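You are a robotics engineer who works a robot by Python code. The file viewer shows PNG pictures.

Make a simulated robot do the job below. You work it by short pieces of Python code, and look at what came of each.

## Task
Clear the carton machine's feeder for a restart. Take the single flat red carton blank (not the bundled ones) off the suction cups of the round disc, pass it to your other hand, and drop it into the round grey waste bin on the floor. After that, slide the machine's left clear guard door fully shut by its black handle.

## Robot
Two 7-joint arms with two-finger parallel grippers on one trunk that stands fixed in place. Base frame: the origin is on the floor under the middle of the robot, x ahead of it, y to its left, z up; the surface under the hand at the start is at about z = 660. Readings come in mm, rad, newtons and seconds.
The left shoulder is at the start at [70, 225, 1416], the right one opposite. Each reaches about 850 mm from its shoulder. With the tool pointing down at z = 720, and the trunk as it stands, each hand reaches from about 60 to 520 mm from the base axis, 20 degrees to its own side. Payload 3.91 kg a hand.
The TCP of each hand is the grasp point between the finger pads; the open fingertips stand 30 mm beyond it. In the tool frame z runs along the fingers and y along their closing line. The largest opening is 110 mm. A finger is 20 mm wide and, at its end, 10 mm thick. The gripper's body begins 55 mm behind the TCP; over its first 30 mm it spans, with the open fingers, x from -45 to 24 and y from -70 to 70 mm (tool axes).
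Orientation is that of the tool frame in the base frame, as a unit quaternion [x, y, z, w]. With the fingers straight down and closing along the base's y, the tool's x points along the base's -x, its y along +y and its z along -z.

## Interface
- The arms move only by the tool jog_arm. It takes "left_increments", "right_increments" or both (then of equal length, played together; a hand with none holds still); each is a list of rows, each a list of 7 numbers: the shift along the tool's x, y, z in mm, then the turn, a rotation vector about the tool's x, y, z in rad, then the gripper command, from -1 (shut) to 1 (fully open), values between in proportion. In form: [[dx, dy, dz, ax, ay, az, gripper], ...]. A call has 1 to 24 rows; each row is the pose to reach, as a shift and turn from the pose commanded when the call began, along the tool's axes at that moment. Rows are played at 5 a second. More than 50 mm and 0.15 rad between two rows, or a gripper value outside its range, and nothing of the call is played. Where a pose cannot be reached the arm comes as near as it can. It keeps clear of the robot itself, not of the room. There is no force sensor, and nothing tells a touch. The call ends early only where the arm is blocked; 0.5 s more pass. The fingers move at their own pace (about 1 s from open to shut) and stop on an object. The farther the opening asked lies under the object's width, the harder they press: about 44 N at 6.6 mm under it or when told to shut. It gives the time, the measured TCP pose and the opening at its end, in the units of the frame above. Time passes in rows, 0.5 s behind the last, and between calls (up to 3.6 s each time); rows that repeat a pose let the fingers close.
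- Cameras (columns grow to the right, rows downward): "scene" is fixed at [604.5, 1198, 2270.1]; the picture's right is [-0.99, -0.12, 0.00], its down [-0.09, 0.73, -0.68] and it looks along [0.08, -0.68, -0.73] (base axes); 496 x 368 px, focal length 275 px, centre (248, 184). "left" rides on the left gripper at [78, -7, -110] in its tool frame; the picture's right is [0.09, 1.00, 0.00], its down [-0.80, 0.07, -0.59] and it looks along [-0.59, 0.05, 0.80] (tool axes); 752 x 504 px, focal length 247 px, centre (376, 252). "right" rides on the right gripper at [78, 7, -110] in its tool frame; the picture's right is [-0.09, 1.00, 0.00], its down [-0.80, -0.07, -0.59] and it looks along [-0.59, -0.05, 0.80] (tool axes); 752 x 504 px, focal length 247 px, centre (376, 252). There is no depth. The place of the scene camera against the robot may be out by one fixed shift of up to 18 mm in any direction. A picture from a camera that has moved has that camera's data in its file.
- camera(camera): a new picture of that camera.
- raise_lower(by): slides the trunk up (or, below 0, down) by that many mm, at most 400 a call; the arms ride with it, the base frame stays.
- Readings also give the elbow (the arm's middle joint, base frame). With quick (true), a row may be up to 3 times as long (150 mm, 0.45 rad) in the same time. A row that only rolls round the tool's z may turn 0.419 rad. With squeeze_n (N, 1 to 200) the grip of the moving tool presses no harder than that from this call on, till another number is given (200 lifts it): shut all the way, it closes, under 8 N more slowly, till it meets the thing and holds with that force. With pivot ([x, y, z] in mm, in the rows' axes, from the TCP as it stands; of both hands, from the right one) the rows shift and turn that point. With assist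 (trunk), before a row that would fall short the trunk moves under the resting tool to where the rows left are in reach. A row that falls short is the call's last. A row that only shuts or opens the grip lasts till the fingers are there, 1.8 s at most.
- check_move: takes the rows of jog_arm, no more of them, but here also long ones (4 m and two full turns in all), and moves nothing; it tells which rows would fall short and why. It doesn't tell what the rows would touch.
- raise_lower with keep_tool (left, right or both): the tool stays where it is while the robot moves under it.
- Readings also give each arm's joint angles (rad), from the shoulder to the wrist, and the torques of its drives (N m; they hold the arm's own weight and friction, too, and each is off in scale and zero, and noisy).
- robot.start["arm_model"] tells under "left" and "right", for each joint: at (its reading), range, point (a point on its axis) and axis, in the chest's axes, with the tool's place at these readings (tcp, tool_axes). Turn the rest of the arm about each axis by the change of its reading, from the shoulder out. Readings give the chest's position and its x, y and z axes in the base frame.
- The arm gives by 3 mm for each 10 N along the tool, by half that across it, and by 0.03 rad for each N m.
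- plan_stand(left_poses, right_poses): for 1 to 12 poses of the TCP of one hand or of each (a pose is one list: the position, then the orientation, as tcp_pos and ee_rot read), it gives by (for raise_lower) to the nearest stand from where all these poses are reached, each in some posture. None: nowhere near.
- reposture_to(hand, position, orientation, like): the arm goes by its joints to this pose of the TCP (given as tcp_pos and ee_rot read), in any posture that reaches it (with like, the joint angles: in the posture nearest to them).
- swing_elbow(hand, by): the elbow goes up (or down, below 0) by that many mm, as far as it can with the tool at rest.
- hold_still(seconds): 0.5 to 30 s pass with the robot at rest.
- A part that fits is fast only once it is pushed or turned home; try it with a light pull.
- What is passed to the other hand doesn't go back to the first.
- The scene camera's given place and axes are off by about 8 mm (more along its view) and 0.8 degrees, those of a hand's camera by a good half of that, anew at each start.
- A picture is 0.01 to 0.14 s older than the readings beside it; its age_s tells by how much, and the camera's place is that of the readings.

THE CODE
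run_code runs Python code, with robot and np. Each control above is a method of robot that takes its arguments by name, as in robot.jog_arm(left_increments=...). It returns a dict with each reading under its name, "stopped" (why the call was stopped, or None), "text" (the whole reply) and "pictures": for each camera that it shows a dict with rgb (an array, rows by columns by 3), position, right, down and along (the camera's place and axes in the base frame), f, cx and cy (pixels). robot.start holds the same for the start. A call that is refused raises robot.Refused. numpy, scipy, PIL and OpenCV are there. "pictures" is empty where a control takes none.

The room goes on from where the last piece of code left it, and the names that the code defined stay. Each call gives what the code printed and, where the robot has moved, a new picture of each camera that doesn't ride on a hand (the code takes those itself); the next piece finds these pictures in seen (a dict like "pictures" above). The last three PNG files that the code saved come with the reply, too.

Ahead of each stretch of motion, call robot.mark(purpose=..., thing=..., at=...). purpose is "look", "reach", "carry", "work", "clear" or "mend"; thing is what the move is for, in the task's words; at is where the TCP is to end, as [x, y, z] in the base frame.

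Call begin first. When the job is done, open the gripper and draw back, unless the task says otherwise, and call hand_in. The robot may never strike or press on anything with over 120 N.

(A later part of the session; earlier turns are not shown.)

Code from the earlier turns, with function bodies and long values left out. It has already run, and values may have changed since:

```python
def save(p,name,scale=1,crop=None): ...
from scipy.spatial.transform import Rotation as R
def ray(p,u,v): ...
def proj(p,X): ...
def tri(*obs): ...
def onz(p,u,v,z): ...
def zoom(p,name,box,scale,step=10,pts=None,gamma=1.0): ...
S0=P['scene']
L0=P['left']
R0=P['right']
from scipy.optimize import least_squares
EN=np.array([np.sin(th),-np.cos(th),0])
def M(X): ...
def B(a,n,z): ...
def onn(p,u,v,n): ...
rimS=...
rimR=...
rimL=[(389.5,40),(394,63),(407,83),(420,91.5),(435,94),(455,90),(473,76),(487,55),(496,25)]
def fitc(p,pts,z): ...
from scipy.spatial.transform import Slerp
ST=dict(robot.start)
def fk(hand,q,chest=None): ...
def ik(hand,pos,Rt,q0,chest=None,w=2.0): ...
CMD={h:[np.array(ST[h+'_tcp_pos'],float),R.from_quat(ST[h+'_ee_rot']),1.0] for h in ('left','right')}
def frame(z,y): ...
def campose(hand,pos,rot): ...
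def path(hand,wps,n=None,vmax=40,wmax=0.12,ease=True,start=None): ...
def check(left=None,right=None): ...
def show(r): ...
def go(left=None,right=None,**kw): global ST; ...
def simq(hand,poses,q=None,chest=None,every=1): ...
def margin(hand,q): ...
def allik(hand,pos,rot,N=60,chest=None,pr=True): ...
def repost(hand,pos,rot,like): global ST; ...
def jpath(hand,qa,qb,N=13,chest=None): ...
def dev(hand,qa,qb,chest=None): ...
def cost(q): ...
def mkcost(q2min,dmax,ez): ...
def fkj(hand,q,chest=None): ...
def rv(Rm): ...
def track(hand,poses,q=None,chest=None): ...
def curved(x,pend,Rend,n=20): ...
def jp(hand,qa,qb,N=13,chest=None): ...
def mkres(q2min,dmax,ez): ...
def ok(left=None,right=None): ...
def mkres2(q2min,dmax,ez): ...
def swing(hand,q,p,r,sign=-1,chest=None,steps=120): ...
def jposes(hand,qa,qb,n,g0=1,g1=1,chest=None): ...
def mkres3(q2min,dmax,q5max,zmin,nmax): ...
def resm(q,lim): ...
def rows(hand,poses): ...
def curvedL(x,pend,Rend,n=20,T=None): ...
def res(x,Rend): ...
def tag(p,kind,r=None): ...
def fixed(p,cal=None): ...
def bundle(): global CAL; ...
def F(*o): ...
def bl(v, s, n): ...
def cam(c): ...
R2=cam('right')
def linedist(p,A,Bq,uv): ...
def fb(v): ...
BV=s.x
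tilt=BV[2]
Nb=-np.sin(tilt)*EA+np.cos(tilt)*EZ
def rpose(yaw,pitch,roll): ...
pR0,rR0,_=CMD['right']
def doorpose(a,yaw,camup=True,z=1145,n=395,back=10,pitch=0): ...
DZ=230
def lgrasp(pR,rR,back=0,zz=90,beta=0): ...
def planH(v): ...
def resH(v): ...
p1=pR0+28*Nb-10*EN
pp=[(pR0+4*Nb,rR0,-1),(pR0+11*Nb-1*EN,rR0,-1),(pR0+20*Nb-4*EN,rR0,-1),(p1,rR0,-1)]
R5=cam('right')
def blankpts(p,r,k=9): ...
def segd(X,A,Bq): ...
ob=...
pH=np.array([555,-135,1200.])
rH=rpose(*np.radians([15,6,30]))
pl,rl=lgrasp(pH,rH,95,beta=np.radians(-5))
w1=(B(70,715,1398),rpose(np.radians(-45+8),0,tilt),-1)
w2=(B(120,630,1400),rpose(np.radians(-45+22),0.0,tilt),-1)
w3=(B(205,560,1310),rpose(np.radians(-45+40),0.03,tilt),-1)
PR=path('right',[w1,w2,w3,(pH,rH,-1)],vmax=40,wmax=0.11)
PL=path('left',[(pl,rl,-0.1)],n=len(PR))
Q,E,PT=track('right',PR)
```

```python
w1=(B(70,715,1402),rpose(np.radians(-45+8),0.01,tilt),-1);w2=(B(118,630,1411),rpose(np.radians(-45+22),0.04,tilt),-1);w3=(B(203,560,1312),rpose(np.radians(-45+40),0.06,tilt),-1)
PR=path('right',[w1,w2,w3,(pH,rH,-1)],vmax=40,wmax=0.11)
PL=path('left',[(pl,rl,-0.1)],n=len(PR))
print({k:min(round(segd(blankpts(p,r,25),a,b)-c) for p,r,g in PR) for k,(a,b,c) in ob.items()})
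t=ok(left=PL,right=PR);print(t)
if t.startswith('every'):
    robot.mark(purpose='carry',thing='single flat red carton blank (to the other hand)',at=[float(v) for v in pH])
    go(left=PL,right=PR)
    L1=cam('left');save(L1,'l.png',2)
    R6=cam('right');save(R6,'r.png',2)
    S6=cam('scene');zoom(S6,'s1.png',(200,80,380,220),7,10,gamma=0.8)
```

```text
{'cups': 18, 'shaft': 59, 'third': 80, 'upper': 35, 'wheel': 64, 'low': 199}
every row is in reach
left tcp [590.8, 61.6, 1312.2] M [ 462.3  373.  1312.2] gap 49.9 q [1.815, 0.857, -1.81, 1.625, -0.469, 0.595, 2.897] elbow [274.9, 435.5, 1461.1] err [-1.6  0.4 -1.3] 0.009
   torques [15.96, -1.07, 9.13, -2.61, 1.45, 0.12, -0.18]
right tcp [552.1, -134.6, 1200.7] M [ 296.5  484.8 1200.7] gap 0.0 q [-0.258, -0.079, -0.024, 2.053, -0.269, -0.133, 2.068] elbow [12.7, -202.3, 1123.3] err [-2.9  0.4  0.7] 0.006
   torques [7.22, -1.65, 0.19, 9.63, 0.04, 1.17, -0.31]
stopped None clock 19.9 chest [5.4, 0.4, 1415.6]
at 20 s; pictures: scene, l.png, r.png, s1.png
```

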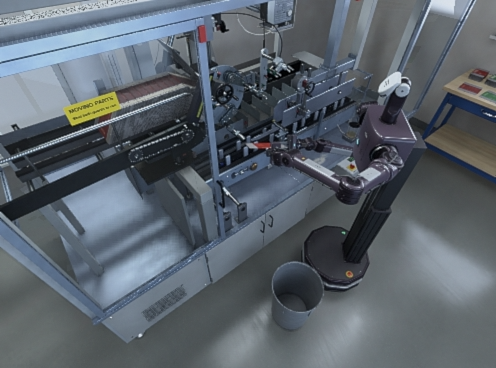

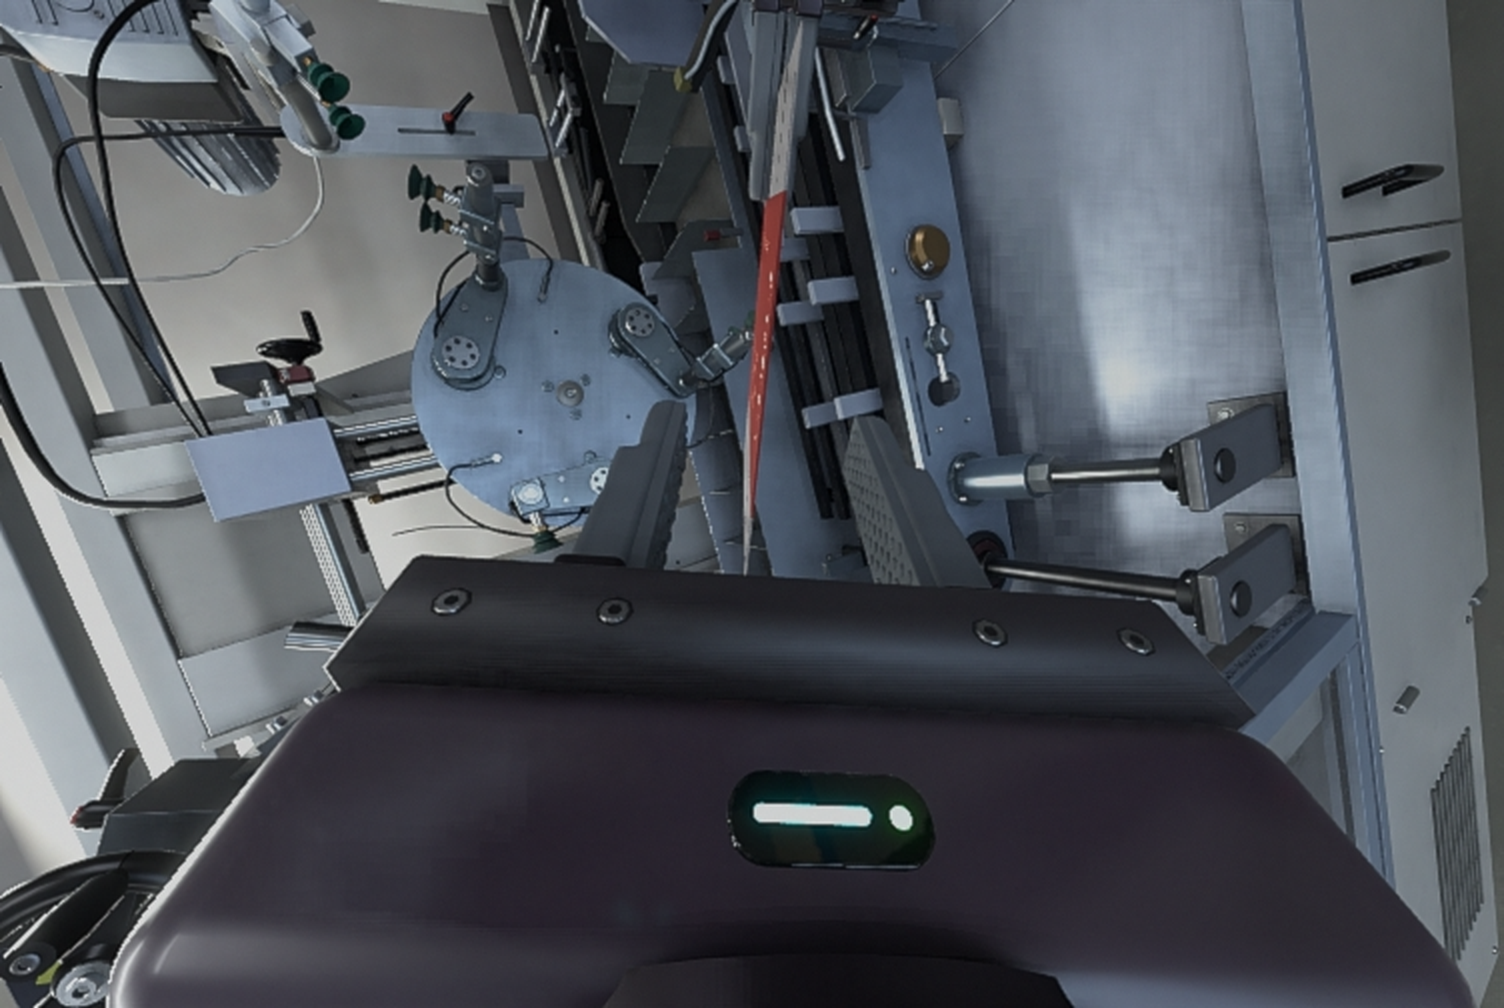

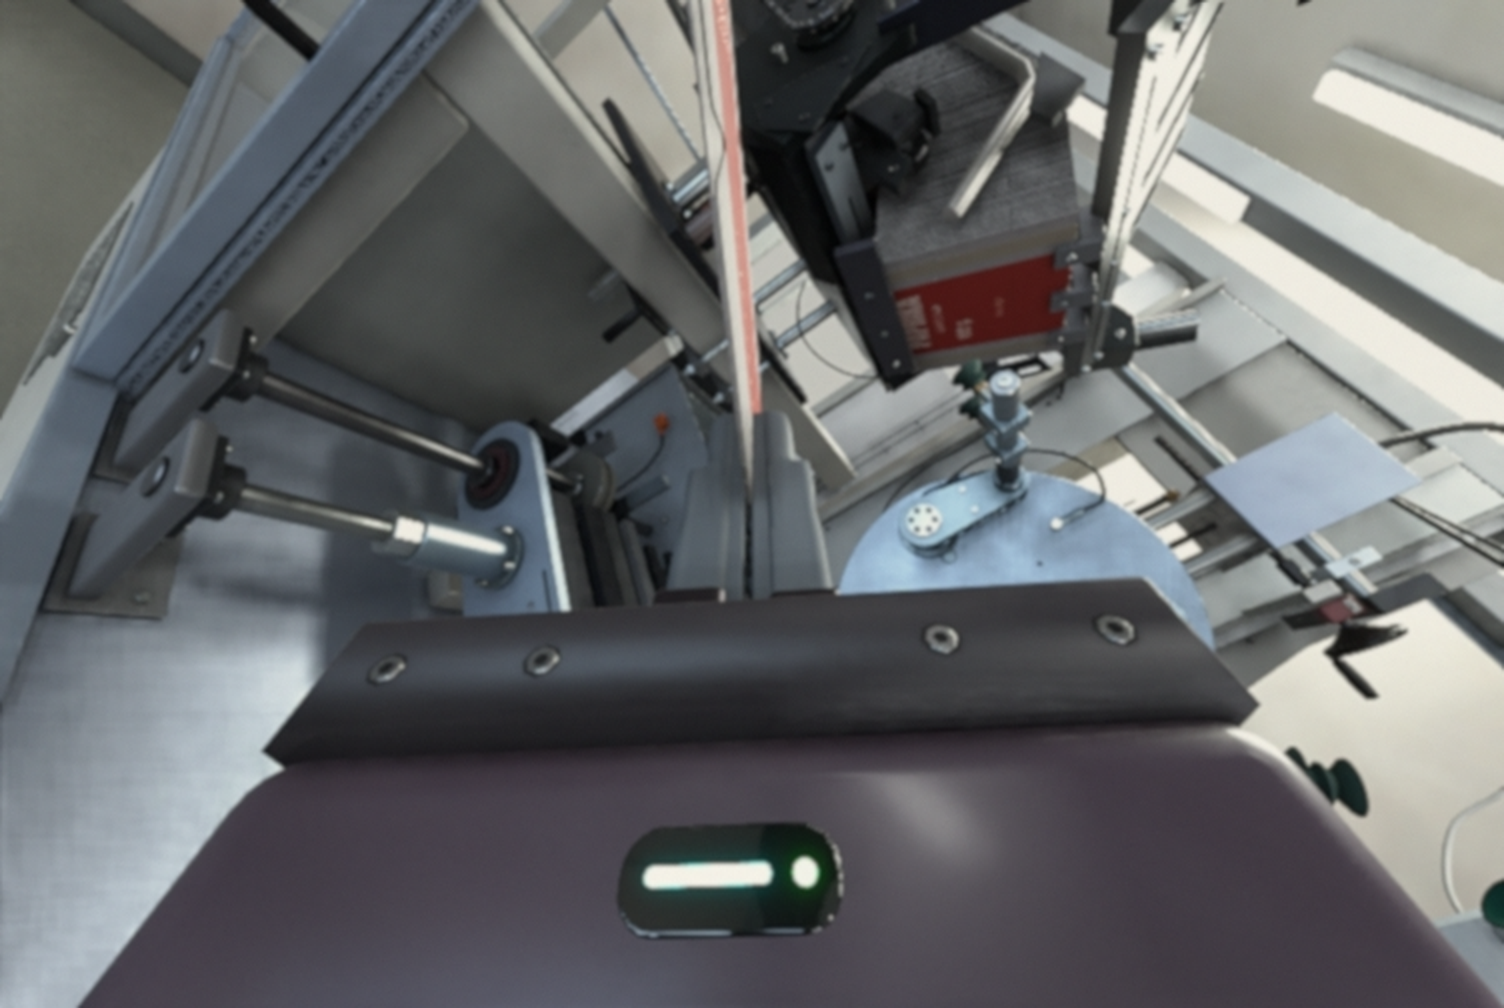

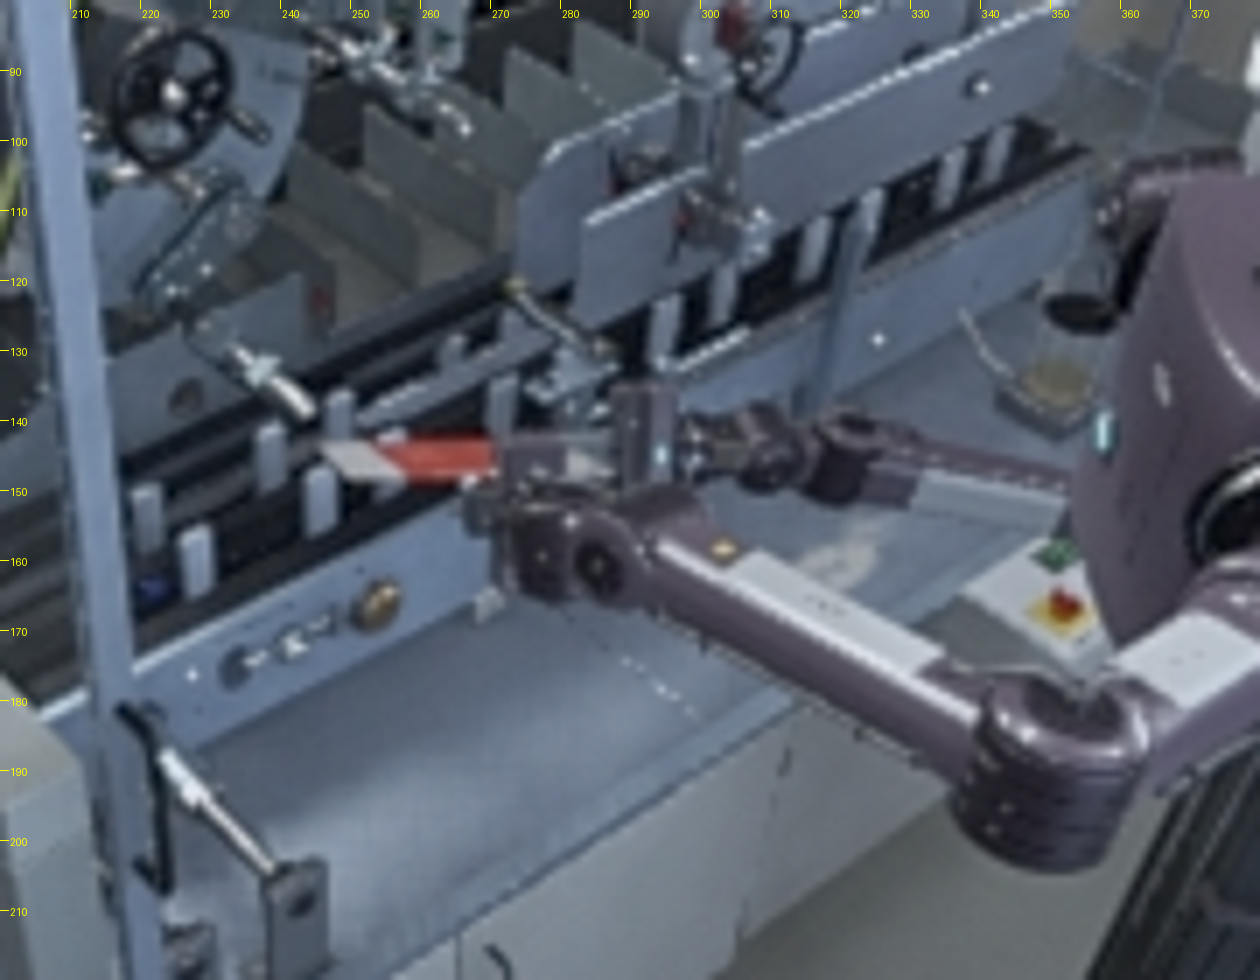

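```python
tR=R6['tcp'];rRr=R6['rot']
cs=[tR+rRr.apply([x,0,z]) for x in (-43,128) for z in (-16,19,141,176)]
for c in cs: print(proj(fixed(L1),c).round(1),proj(fixed(S6),c).round(1),L1['rot'].inv().apply(c-L1['tcp']).round(1))
zoom(fixed(L1),'l1.png',(320,0,460,300),4.6,10,pts=cs,gamma=0.8)
zoom(fixed(S6),'s1.png',(235,130,305,165),18,5,pts=cs,gamma=0.8)
```

```text
[382.5  56. ] [279.2 143.1] [ 91.7  -0.3 258.9]
[379.9  91.5] [273.8 143.2] [ 56.8  -0.3 255.7]
[372.9 188.2] [254.6 143.5] [-64.6  -0.2 244.4]
[371.3 210.2] [249.  143.6] [-99.5  -0.2 241.1]
[391.7   8.2] [287.9 147.5] [107.6  -0.5  88.7]
[385.7  81.4] [282.  147.6] [72.7 -0.5 85.4]
[372.4 244.2] [261. 148.] [-48.8  -0.4  74.1]
[369.9 275.3] [254.8 148.1] [-83.6  -0.4  70.8]
at 20 s; pictures: l1.png, s1.png
```

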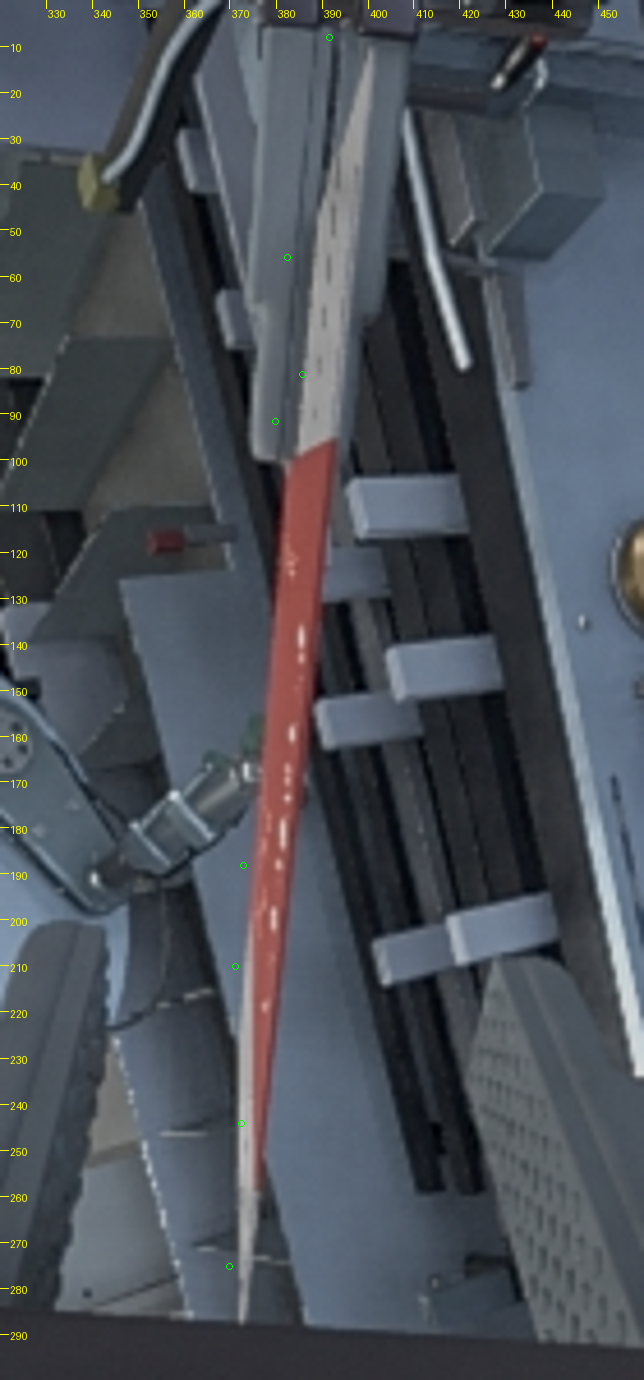

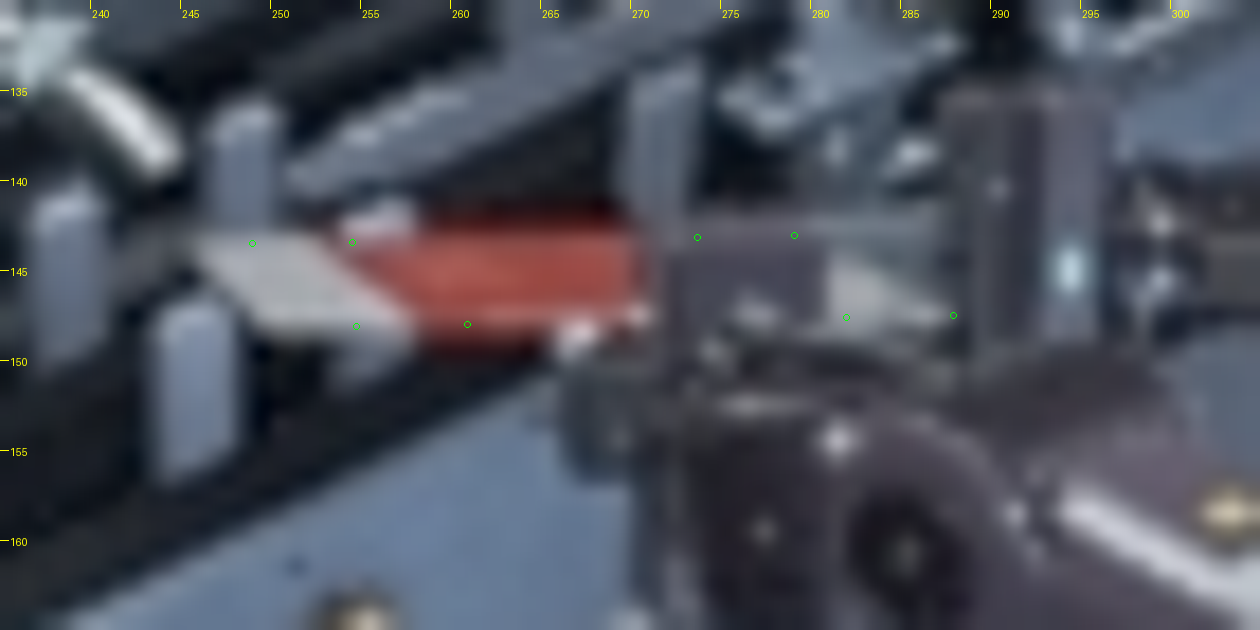

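```python
pl0,rl0,_=CMD['left']
pgl=pl0+rl0.apply([0,0,98])
PL=path('left',[(pgl,rl0,-0.35)],vmax=30)
t=ok(left=PL);print(t)
if t.startswith('every'):
    robot.mark(purpose='reach',thing='single flat red carton blank (left hand takes it over)',at=[float(v) for v in pgl])
    go(left=PL)
    L2=cam('left');save(L2,'l.png',2)
    tR=np.array(ST['right_tcp_pos']);rRr=R.from_quat(ST['right_ee_rot'])
    print('left tcp in right tool frame',rRr.inv().apply(L2['tcp']-tR),(rRr.inv()*L2['rot']).as_matrix()[:,1])
```

```text
every row is in reach
left tcp [608.6, -21.4, 1264.1] M [ 416.4  444.4 1264.1] gap 36.0 q [1.585, 0.632, -1.635, 1.482, -0.527, 0.435, 2.82] elbow [323.8, 387.6, 1418.1] err [-2.4 -0.   0. ] 0.006
   torques [18.88, 1.04, 8.64, -1.86, 1.49, 0.29, -0.28]
right tcp [552.2, -135.1, 1200.7] M [ 296.2  485.2 1200.7] gap 0.0 q [-0.26, -0.072, -0.03, 2.054, -0.26, -0.133, 2.073] elbow [13.7, -204.0, 1121.6] err [-2.8 -0.1  0.7] 0.006
   torques [7.24, -2.32, 0.07, 9.29, 0.1, 1.26, -0.32]
stopped None clock 22.8 chest [4.5, 0.9, 1414.9]
left tcp in right tool frame [109.615   0.221  90.07 ] [ 0.005 -1.     0.001]
at 23 s; pictures: scene, l.png
```

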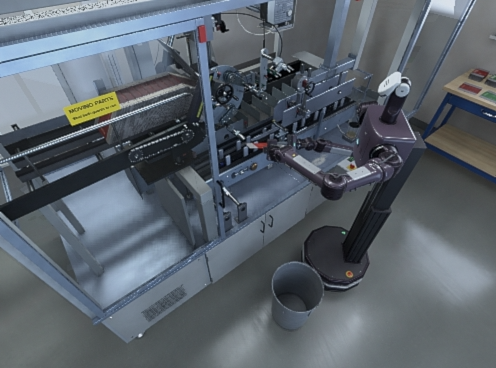

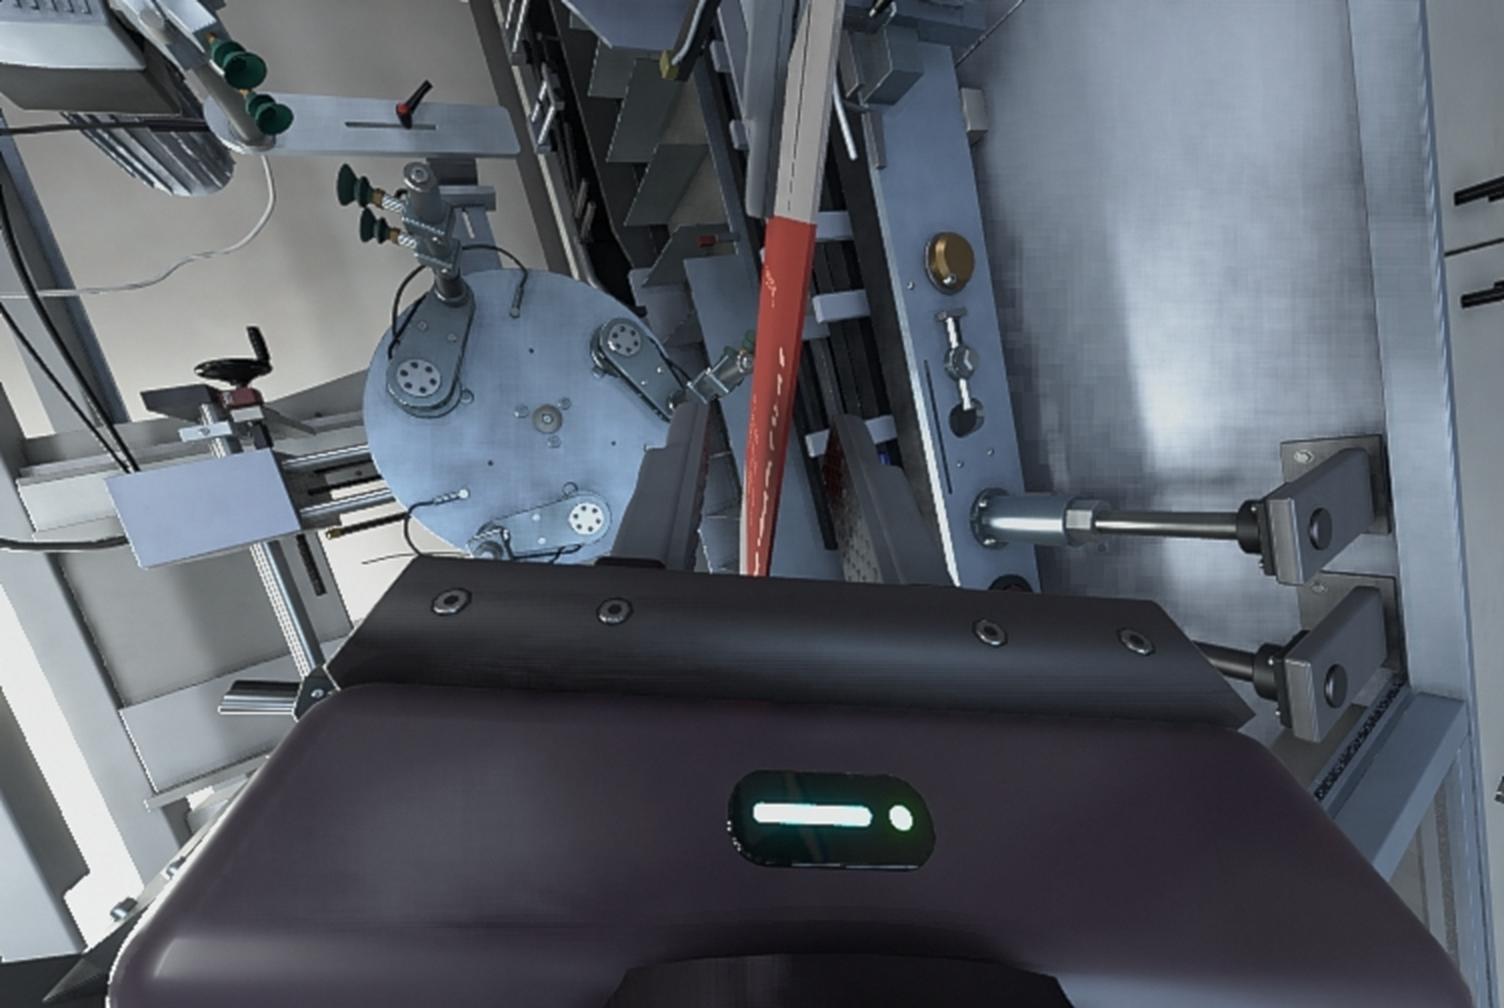

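```python
p,r,g=CMD['left']
go(left=[(p,r,-1)])
L3=cam('left');save(L3,'l.png',2)
```

```text
left tcp [608.6, -19.9, 1265.0] M [ 417.4  443.3 1265. ] gap 0.1 q [1.585, 0.634, -1.634, 1.484, -0.525, 0.433, 2.817] elbow [323.2, 389.7, 1418.2] err [-2.4  1.5  0.9] 0.002
   torques [17.81, 0.35, 8.61, -0.77, 1.57, 0.39, -0.26]
right tcp [552.2, -134.1, 1200.2] M [ 296.9  484.5 1200.2] gap 0.0 q [-0.26, -0.072, -0.03, 2.054, -0.26, -0.131, 2.073] elbow [11.2, -204.8, 1124.1] err [-2.8  0.9  0.2] 0.005
   torques [7.2, -2.19, -0.07, 9.5, -0.08, 1.26, -0.33]
stopped None clock 23.8 chest [4.5, 1.0, 1414.9]
at 24 s; pictures: scene, l.png
```

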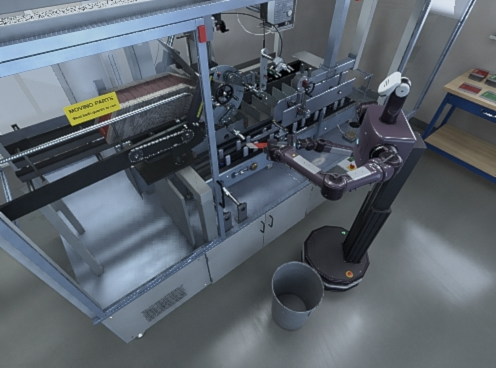

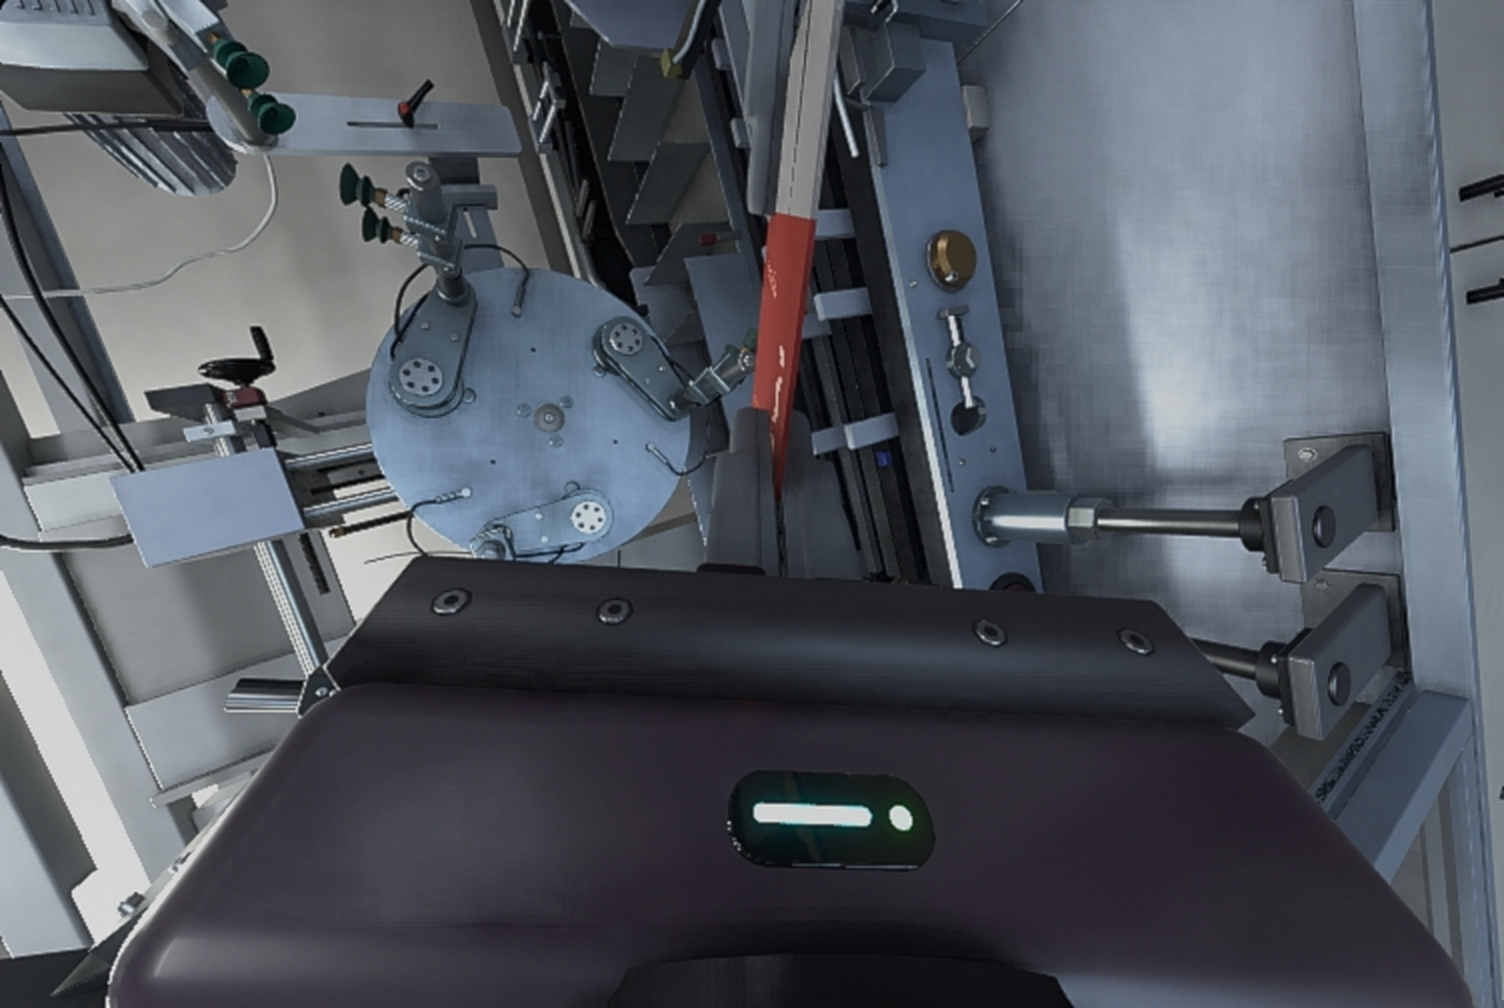

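```python
def fbin(v):
    return np.concatenate([np.hypot(*(np.array([onz(fixed(p),u,w,v[2])[:2] for u,w in pts])-v[:2]).T)-v[3] for p,pts in ((S0,rimS),(R0,rimR),(L0,rimL))])
s=least_squares(fbin,[346,421,470,168]);print('bin',s.x,np.abs(s.fun).max());BINC=s.x
S7=cam('scene')
for uv in [(329,175),(336,165),(346.5,190),(356,176),(353,156)]: print(uv,[M(onn(fixed(S0),*uv,n)).round() for n in (437,350,280)])
pr,rr,_=CMD['right'];pl0,rl0,_=CMD['left']
park=np.array([355,-45,1055.]);rpark=rpose(*np.radians([35,-15,30]))
rb=frame([0,0,-1],[-np.sin(0.2),np.cos(0.2),0]);pb=np.array([BINC[0],BINC[1],760.])+rb.apply([10,0,0])
n=20
PR=path('right',[(pr+rr.apply([0,0,-65]),rr,-0.2),(np.array([420,-125,1125.]),rpose(*np.radians([23,-3,30])),-0.2),(park,rpark,-0.2)],n=11,start=(pr,rr,-0.2))
PR=PR+[PR[-1]]*(n-len(PR))
PL=path('left',[(pl0+rl0.apply([0,0,-60]),rl0,-1),(pb,rb,-1)],n=n)
QR,_,TR=track('right',PR);QL,_,TL=track('left',PL)
def lblank(p,r): return p+r.apply(np.array([[x,0,z] for x in np.linspace(-115,110,20) for z in np.linspace(-16,160,16)]))
for a,b,q,q2,t1,t2 in zip(PR,PL,QR,QL,TR,TL):
    X=lblank(*b[:2]);print(a[0].round(),q.round(2),t1[3].round(),'|',b[0].round(),q2.round(2),'d',round(segd(X,a[0]+a[1].apply([0,0,30]),a[0]-a[1].apply([0,0,190]))),'nmax',round((X@EN).max()),'zmin',round(X[:,2].min()))
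print(ok(left=PL,right=PR))
```

```text
bin [345.227 420.264 477.532 167.615] 6.256153802927912
(329, 175) [array([-319.,  437.,  587.]), array([-160.,  350.,  756.]), array([-31., 280., 891.])]
(336, 165) [array([-383.,  437.,  668.]), array([-217.,  350.,  828.]), array([-83., 280., 958.])]
(346.5, 190) [array([-775.,  437.,   75.]), array([-570.,  350.,  295.]), array([-404.,  280.,  472.])]
(356, 176) [array([-866.,  437.,  230.]), array([-651.,  350.,  435.]), array([-478.,  280.,  600.])]
(353, 156) [array([-631.,  437.,  633.]), array([-440.,  350.,  798.]), array([-286.,  280.,  930.])]
[ 542. -140. 1200.] [-0.28 -0.06 -0.01  2.06 -0.27 -0.12  2.09] [   6. -204. 1122.] | [ 608.   -7. 1275.] [ 1.61  0.65 -1.63  1.47 -0.54  0.47  2.81] d 0 nmax 615 zmin 1188
[ 517. -148. 1197.] [-0.37 -0.05  0.    2.13 -0.29 -0.09  2.11] [ -20. -209. 1128.] | [ 602.   22. 1293.] [ 1.64  0.73 -1.62  1.52 -0.58  0.51  2.81] d 14 nmax 590 zmin 1206
[ 490. -152. 1192.] [-0.47 -0.04  0.01  2.19 -0.3  -0.05  2.11] [ -49. -212. 1139.] | [ 592.   52. 1294.] [ 1.68  0.8  -1.64  1.57 -0.64  0.53  2.79] d 45 nmax 559 zmin 1200
[ 466. -148. 1177.] [-0.55 -0.01  0.02  2.23 -0.33 -0.05  2.13] [ -72. -221. 1150.] | [ 582.   81. 1291.] [ 1.73  0.86 -1.67  1.6  -0.71  0.55  2.77] d 75 nmax 526 zmin 1190
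[ 444. -139. 1153.] [-0.63  0.01  0.02  2.23 -0.36 -0.02  2.12] [ -91. -227. 1161.] | [ 571.  110. 1287.] [ 1.77  0.92 -1.7   1.64 -0.78  0.56  2.73] d 103 nmax 493 zmin 1178
[ 424. -127. 1129.] [-0.68  0.03  0.    2.22 -0.38 -0.    2.1 ] [-105. -232. 1170.] | [ 559.  138. 1279.] [ 1.81  0.97 -1.74  1.66 -0.85  0.56  2.69] d 129 nmax 460 zmin 1164
[ 405. -114. 1110.] [-0.73  0.05 -0.01  2.22 -0.4  -0.01  2.09] [-115. -238. 1178.] | [ 547.  166. 1269.] [ 1.84  1.02 -1.77  1.69 -0.92  0.56  2.64] d 150 nmax 425 zmin 1147
[ 388.  -97. 1092.] [-0.76  0.06 -0.04  2.21 -0.42 -0.03  2.05] [-123. -242. 1184.] | [ 534.  193. 1255.] [ 1.87  1.07 -1.81  1.72 -0.98  0.55  2.58] d 165 nmax 391 zmin 1127
[ 372.  -75. 1075.] [-0.78  0.07 -0.09  2.19 -0.42 -0.06  2.01] [-127. -243. 1188.] | [ 520.  219. 1237.] [ 1.89  1.12 -1.84  1.74 -1.03  0.52  2.53] d 175 nmax 356 zmin 1104
[ 360.  -55. 1061.] [-0.78  0.07 -0.13  2.17 -0.42 -0.09  1.97] [-128. -241. 1189.] | [ 506.  245. 1215.] [ 1.89  1.16 -1.88  1.76 -1.07  0.48  2.47] d 185 nmax 321 zmin 1077
[ 355.  -45. 1055.] [-0.78  0.07 -0.16  2.16 -0.42 -0.11  1.95] [-129. -240. 1189.] | [ 491.  269. 1189.] [ 1.88  1.21 -1.92  1.79 -1.1   0.43  2.41] d 203 nmax 286 zmin 1046
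[ 355.  -45. 1055.] [-0.78  0.07 -0.16  2.16 -0.42 -0.11  1.95] [-129. -240. 1189.] | [ 475.  292. 1158.] [ 1.86  1.25 -1.97  1.8  -1.11  0.37  2.36] d 237 nmax 251 zmin 1011
[ 355.  -45. 1055.] [-0.78  0.07 -0.16  2.16 -0.42 -0.11  1.95] [-129. -240. 1189.] | [ 458.  314. 1122.] [ 1.82  1.28 -2.01  1.81 -1.09  0.29  2.31] d 276 nmax 216 zmin 971
[ 355.  -45. 1055.] [-0.78  0.07 -0.16  2.16 -0.42 -0.11  1.95] [-129. -240. 1189.] | [ 440.  335. 1080.] [ 1.76  1.31 -2.07  1.8  -1.04  0.21  2.26] d 319 nmax 180 zmin 926
[ 355.  -45. 1055.] [-0.78  0.07 -0.16  2.16 -0.42 -0.11  1.95] [-129. -240. 1189.] | [ 422.  354. 1032.] [ 1.68  1.31 -2.13  1.78 -0.96  0.14  2.22] d 360 nmax 146 zmin 876
[ 355.  -45. 1055.] [-0.78  0.07 -0.16  2.16 -0.42 -0.11  1.95] [-129. -240. 1189.] | [403. 372. 978.] [ 1.58  1.27 -2.19  1.72 -0.84  0.07  2.19] d 395 nmax 111 zmin 820
[ 355.  -45. 1055.] [-0.78  0.07 -0.16  2.16 -0.42 -0.11  1.95] [-129. -240. 1189.] | [383. 389. 918.] [ 1.44  1.2  -2.25  1.63 -0.69  0.02  2.17] d 426 nmax 77 zmin 759
[ 355.  -45. 1055.] [-0.78  0.07 -0.16  2.16 -0.42 -0.11  1.95] [-129. -240. 1189.] | [362. 403. 851.] [ 1.27  1.07 -2.29  1.48 -0.53 -0.01  2.19] d 464 nmax 43 zmin 691
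[ 355.  -45. 1055.] [-0.78  0.07 -0.16  2.16 -0.42 -0.11  1.95] [-129. -240. 1189.] | [344. 414. 791.] [ 1.1   0.94 -2.31  1.3  -0.41 -0.    2.23] d 501 nmax 16 zmin 631
[ 355.  -45. 1055.] [-0.78  0.07 -0.16  2.16 -0.42 -0.11  1.95] [-129. -240. 1189.] | [335. 418. 760.] [ 1.    0.86 -2.31  1.18 -0.36  0.01  2.25] d 522 nmax 3 zmin 600
every row is in reach
at 24 s; pictures: scene
```

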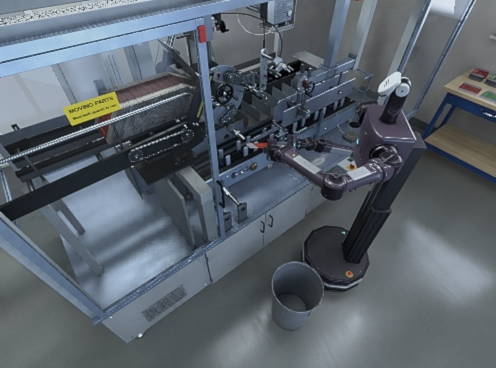

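```python
v1=pl0+rl0.apply([0,0,-60]);sl_=Slerp([0,1],R.concatenate([rl0,rb]))
n=19
PL=path('left',[(v1,rl0,-1),(v1+(pb-v1)*0.3+[0,25,30],sl_(0.3),-1),(pb,rb,-1)],n=n)
PR=PR[:n]
print(min(round(segd(lblank(*b[:2]),a[0]+a[1].apply([0,0,30]),a[0]-a[1].apply([0,0,190]))) for a,b in list(zip(PR,PL))[3:]))
t=ok(left=PL,right=PR);print(t)
if t.startswith('every'):
    robot.mark(purpose='clear',thing='single flat red carton blank (right hand lets go)',at=[float(v) for v in pr])
    go(right=[(pr,rr,-0.2)])
    robot.mark(purpose='carry',thing='single flat red carton blank (to the round grey waste bin)',at=[float(v) for v in pb-[0,0,DZ]])
    go(left=PL,right=PR)
    L4=cam('left');save(L4,'l.png',2)
    S8=cam('scene');zoom(S8,'s1.png',(220,100,420,340),5,10,gamma=0.8)
```

```text
87
every row is in reach
left tcp [608.3, -20.2, 1264.8] M [ 417.   443.3 1264.8] gap 0.1 q [1.587, 0.632, -1.634, 1.484, -0.527, 0.431, 2.817] elbow [326.7, 387.3, 1415.3] err [-2.7  1.2  0.7] 0.004
   torques [18.68, 0.47, 9.09, -1.44, 1.59, 0.24, -0.23]
right tcp [552.4, -135.8, 1201.0] M [ 295.9  485.9 1201. ] gap 44.3 q [-0.258, -0.072, -0.031, 2.054, -0.26, -0.134, 2.075] elbow [13.1, -202.3, 1120.9] err [-2.6 -0.8  1. ] 0.005
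   torques [7.14, -2.14, 0.08, 9.41, 0.1, 1.17, -0.29]
stopped None clock 25.0 chest [4.5, 1.0, 1414.9]
Traceback (most recent call last):
  File "code47", line 12, in <module>
    go(left=PL,right=PR)
    ~~^^^^^^^^^^^^^^^^^^
  File "code6", line 68, in go
    r=robot.jog_arm(**kw);ST=r
Refused: row 6 steps farther than a row can; nothing moved
at 25 s; pictures: scene
```

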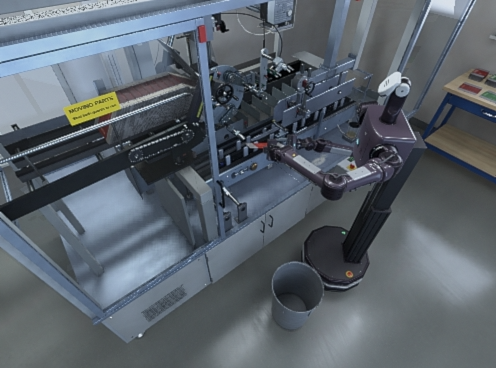

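```python
def resample(hand,wps,n=None,vmax=44,wmax=0.125,start=None):
    D=[tuple(start or CMD[hand])]+path(hand,wps,n=300,ease=False,start=start)
    sl=np.r_[0,np.cumsum([max((D[i][1].inv()*D[i+1][1]).magnitude()/wmax,np.linalg.norm(D[i][0]-D[i+1][0])/vmax,1e-6) for i in range(300)])]
    if n is None: n=max(3,int(np.ceil(sl[-1]+1.6)))
    v=np.ones(n);v[0]=v[-1]=0.4
    if n>=6: v[1]=v[-2]=0.8
    out=[]
    for s in np.cumsum(v)/v.sum()*sl[-1]:
        k=min(np.interp(s,sl,np.arange(301)),300);i=min(int(k),299);f=k-i
        out.append((D[i][0]*(1-f)+D[i+1][0]*f,Slerp([0,1],R.concatenate([D[i][1],D[i+1][1]]))(f),D[i][2]*(1-f)+D[i+1][2]*f))
    return out
def steps(hand,poses):
    rw=np.r_[np.zeros((1,7)),np.array(rows(hand,poses))];d=np.diff(rw,axis=0)
    return np.linalg.norm(d[:,:3],axis=1).max().round(1),np.linalg.norm(d[:,3:6],axis=1).max().round(3),len(poses)
PL=resample('left',[(v1,rl0,-1),(v1+(pb-v1)*0.3+[0,25,30],sl_(0.3),-1),(pb,rb,-1)])
PR=PR[:11]+[PR[10]]*(len(PL)-11)
print(steps('left',PL),steps('right',PR))
print([round(segd(lblank(*b[:2]),a[0]+a[1].apply([0,0,30]),a[0]-a[1].apply([0,0,190]))) for a,b in list(zip(PR,PL))])
t=ok(left=PL,right=PR);print(t)
if t.startswith('every'):
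    robot.mark(purpose='carry',thing='single flat red carton blank (to the round grey waste bin)',at=[float(v) for v in pb])
    go(left=PL,right=PR)
    L4=cam('left');save(L4,'l.png',2)
    S8=cam('scene');zoom(S8,'s1.png',(220,100,420,340),5,10,gamma=0.8)
```

```text
(np.float64(42.7), np.float64(0.066), 20) (np.float64(33.9), np.float64(0.074), 20)
[1, 12, 53, 87, 111, 131, 153, 172, 189, 210, 242, 284, 323, 358, 388, 419, 451, 483, 509, 522]
every row is in reach
left tcp [336.0, 420.1, 758.8] M [534.5 -60.9 758.8] gap 0.1 q [0.885, 0.911, -2.094, 1.159, -0.433, -0.028, 2.124] elbow [216.8, 452.0, 1280.6] err [ 0.6  1.8 -1.2] 0.007
   torques [10.16, 6.83, 1.93, -1.76, -0.18, 0.12, -0.25]
right tcp [351.7, -42.8, 1054.4] M [ 219.2  278.4 1054.4] gap 44.3 q [-0.799, 0.072, -0.168, 2.164, -0.408, -0.103, 1.939] elbow [-130.6, -241.1, 1196.6] err [-3.3  2.2 -0.6] 0.003
   torques [0.4, -2.08, -0.49, 9.34, -0.16, 1.13, -0.32]
stopped None clock 30.1 chest [2.6, 1.7, 1417.4]
at 30 s; pictures: scene, l.png, s1.png
```

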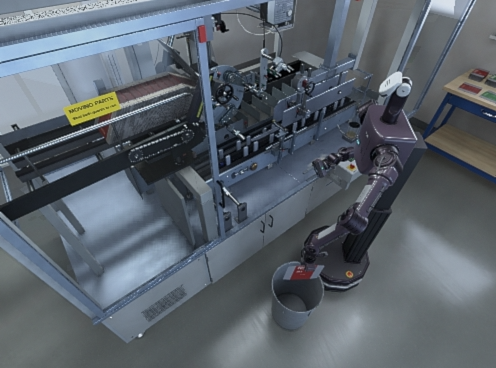

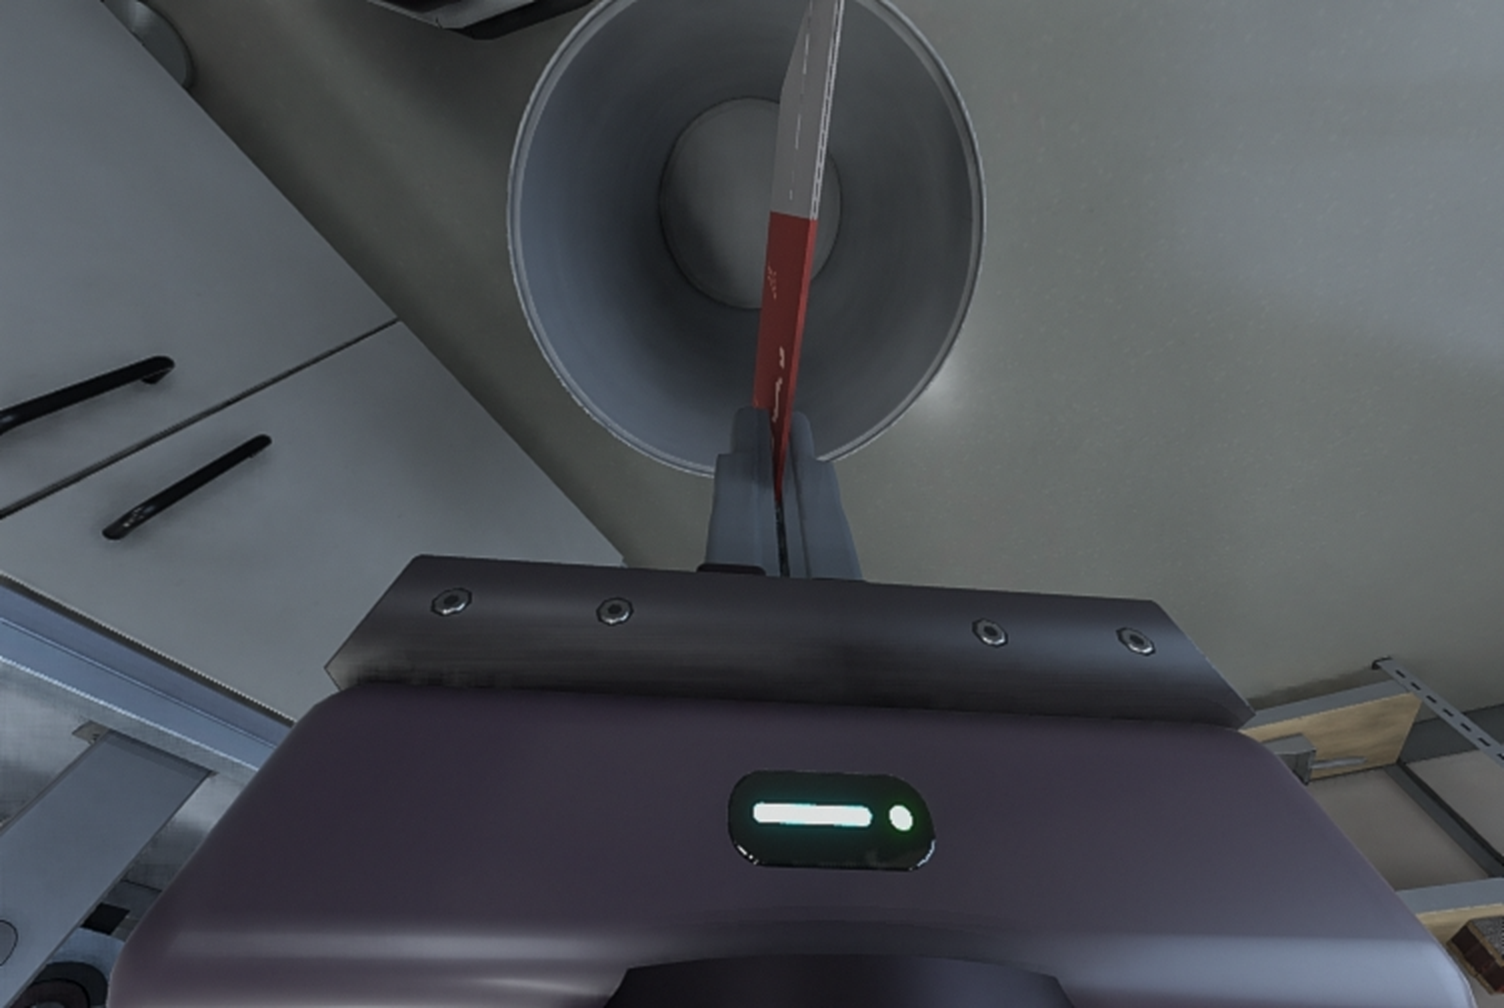

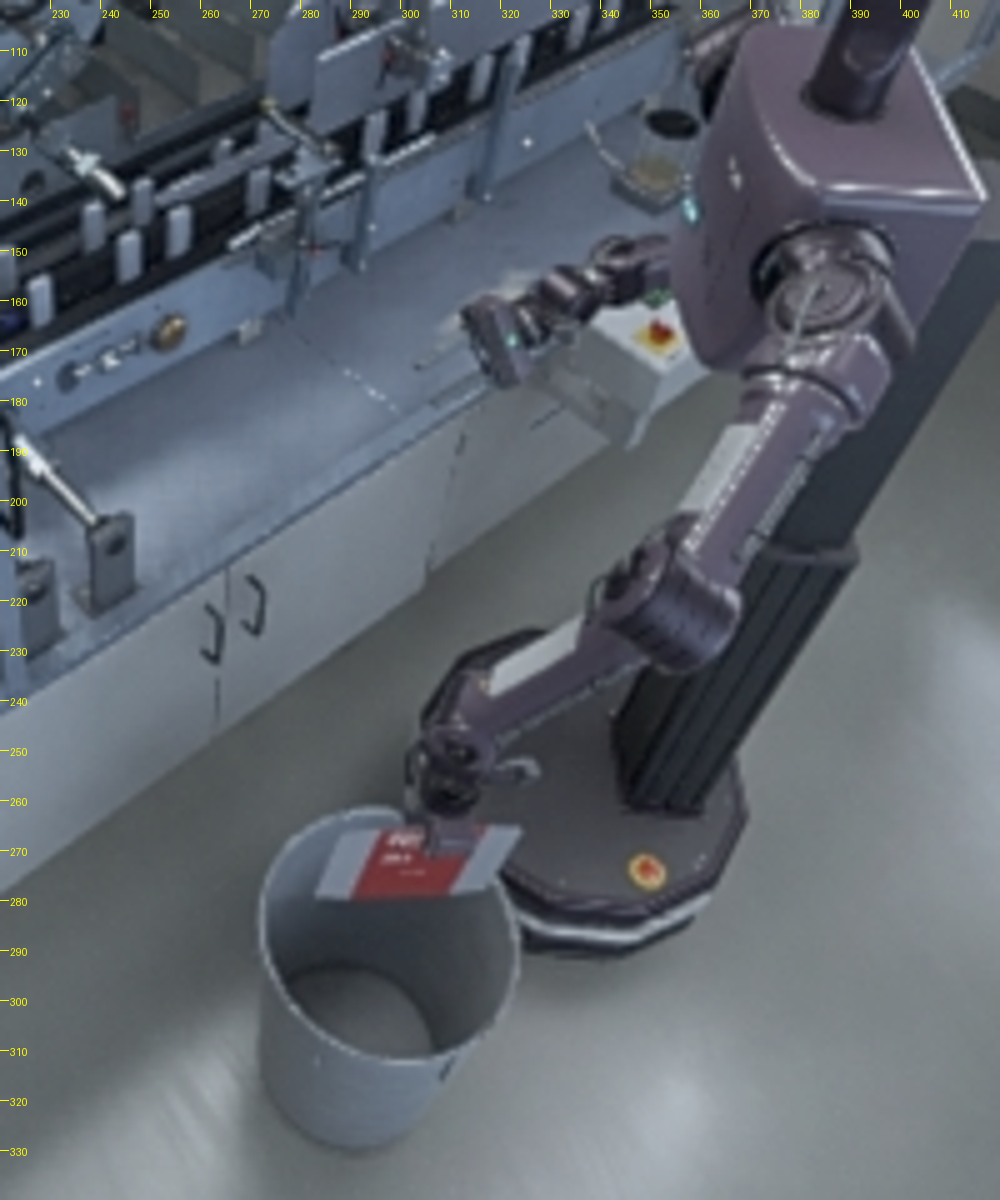

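```python
rimL4=[(254.5,110),(258,70),(272,35),(297,2),(441,5),(467,35),(486,70),(493,108),(486,150),(465,188),(440,213),(415,228),(355,237),(320,224),(290,202),(265,160)]
c,e=fitc(fixed(L4),rimL4,BINC[2]);print(c,e)
# blank corners from the scene picture, on the left tool's plane
def onplane(p,u,v,P0,nrm):
    o,d=ray(p,u,v);return o+d*((P0-o)@nrm)/(d@nrm)
for uv in [(283,279.3),(317,279),(324.3,265),(288.5,265.8)]:
    X=onplane(fixed(S8),*uv,L4['tcp'],L4['rot'].apply([0,1,0]));print(X.round(),L4['rot'].inv().apply(X-L4['tcp']).round(),'r',np.hypot(*(X[:2]-c[:2])).round())
pd0,rd0=doorpose(779,np.radians(25),camup=False);pd1,rd1=doorpose(20,np.radians(-30),camup=False)
print(robot.plan_stand(left_poses=[[*map(float,p),*map(float,r.as_quat())] for p,r in ((pd0,rd0),(pd1,rd1),(pb-[0,0,DZ],rb))])['text'])
```

```text
[344.326 415.881 168.601] 3.849612925413396
[454. 443. 598.] [-120.   -0.  161.] r 113.0
[234. 399. 560.] [104.  -0. 199.] r 112.0
[227. 399. 753.] [111.  -0.   6.] r 118.0
[440. 441. 779.] [-106.   -0.  -21.] r 99.0
by: -300.0
at 30 s; pictures: scene
```

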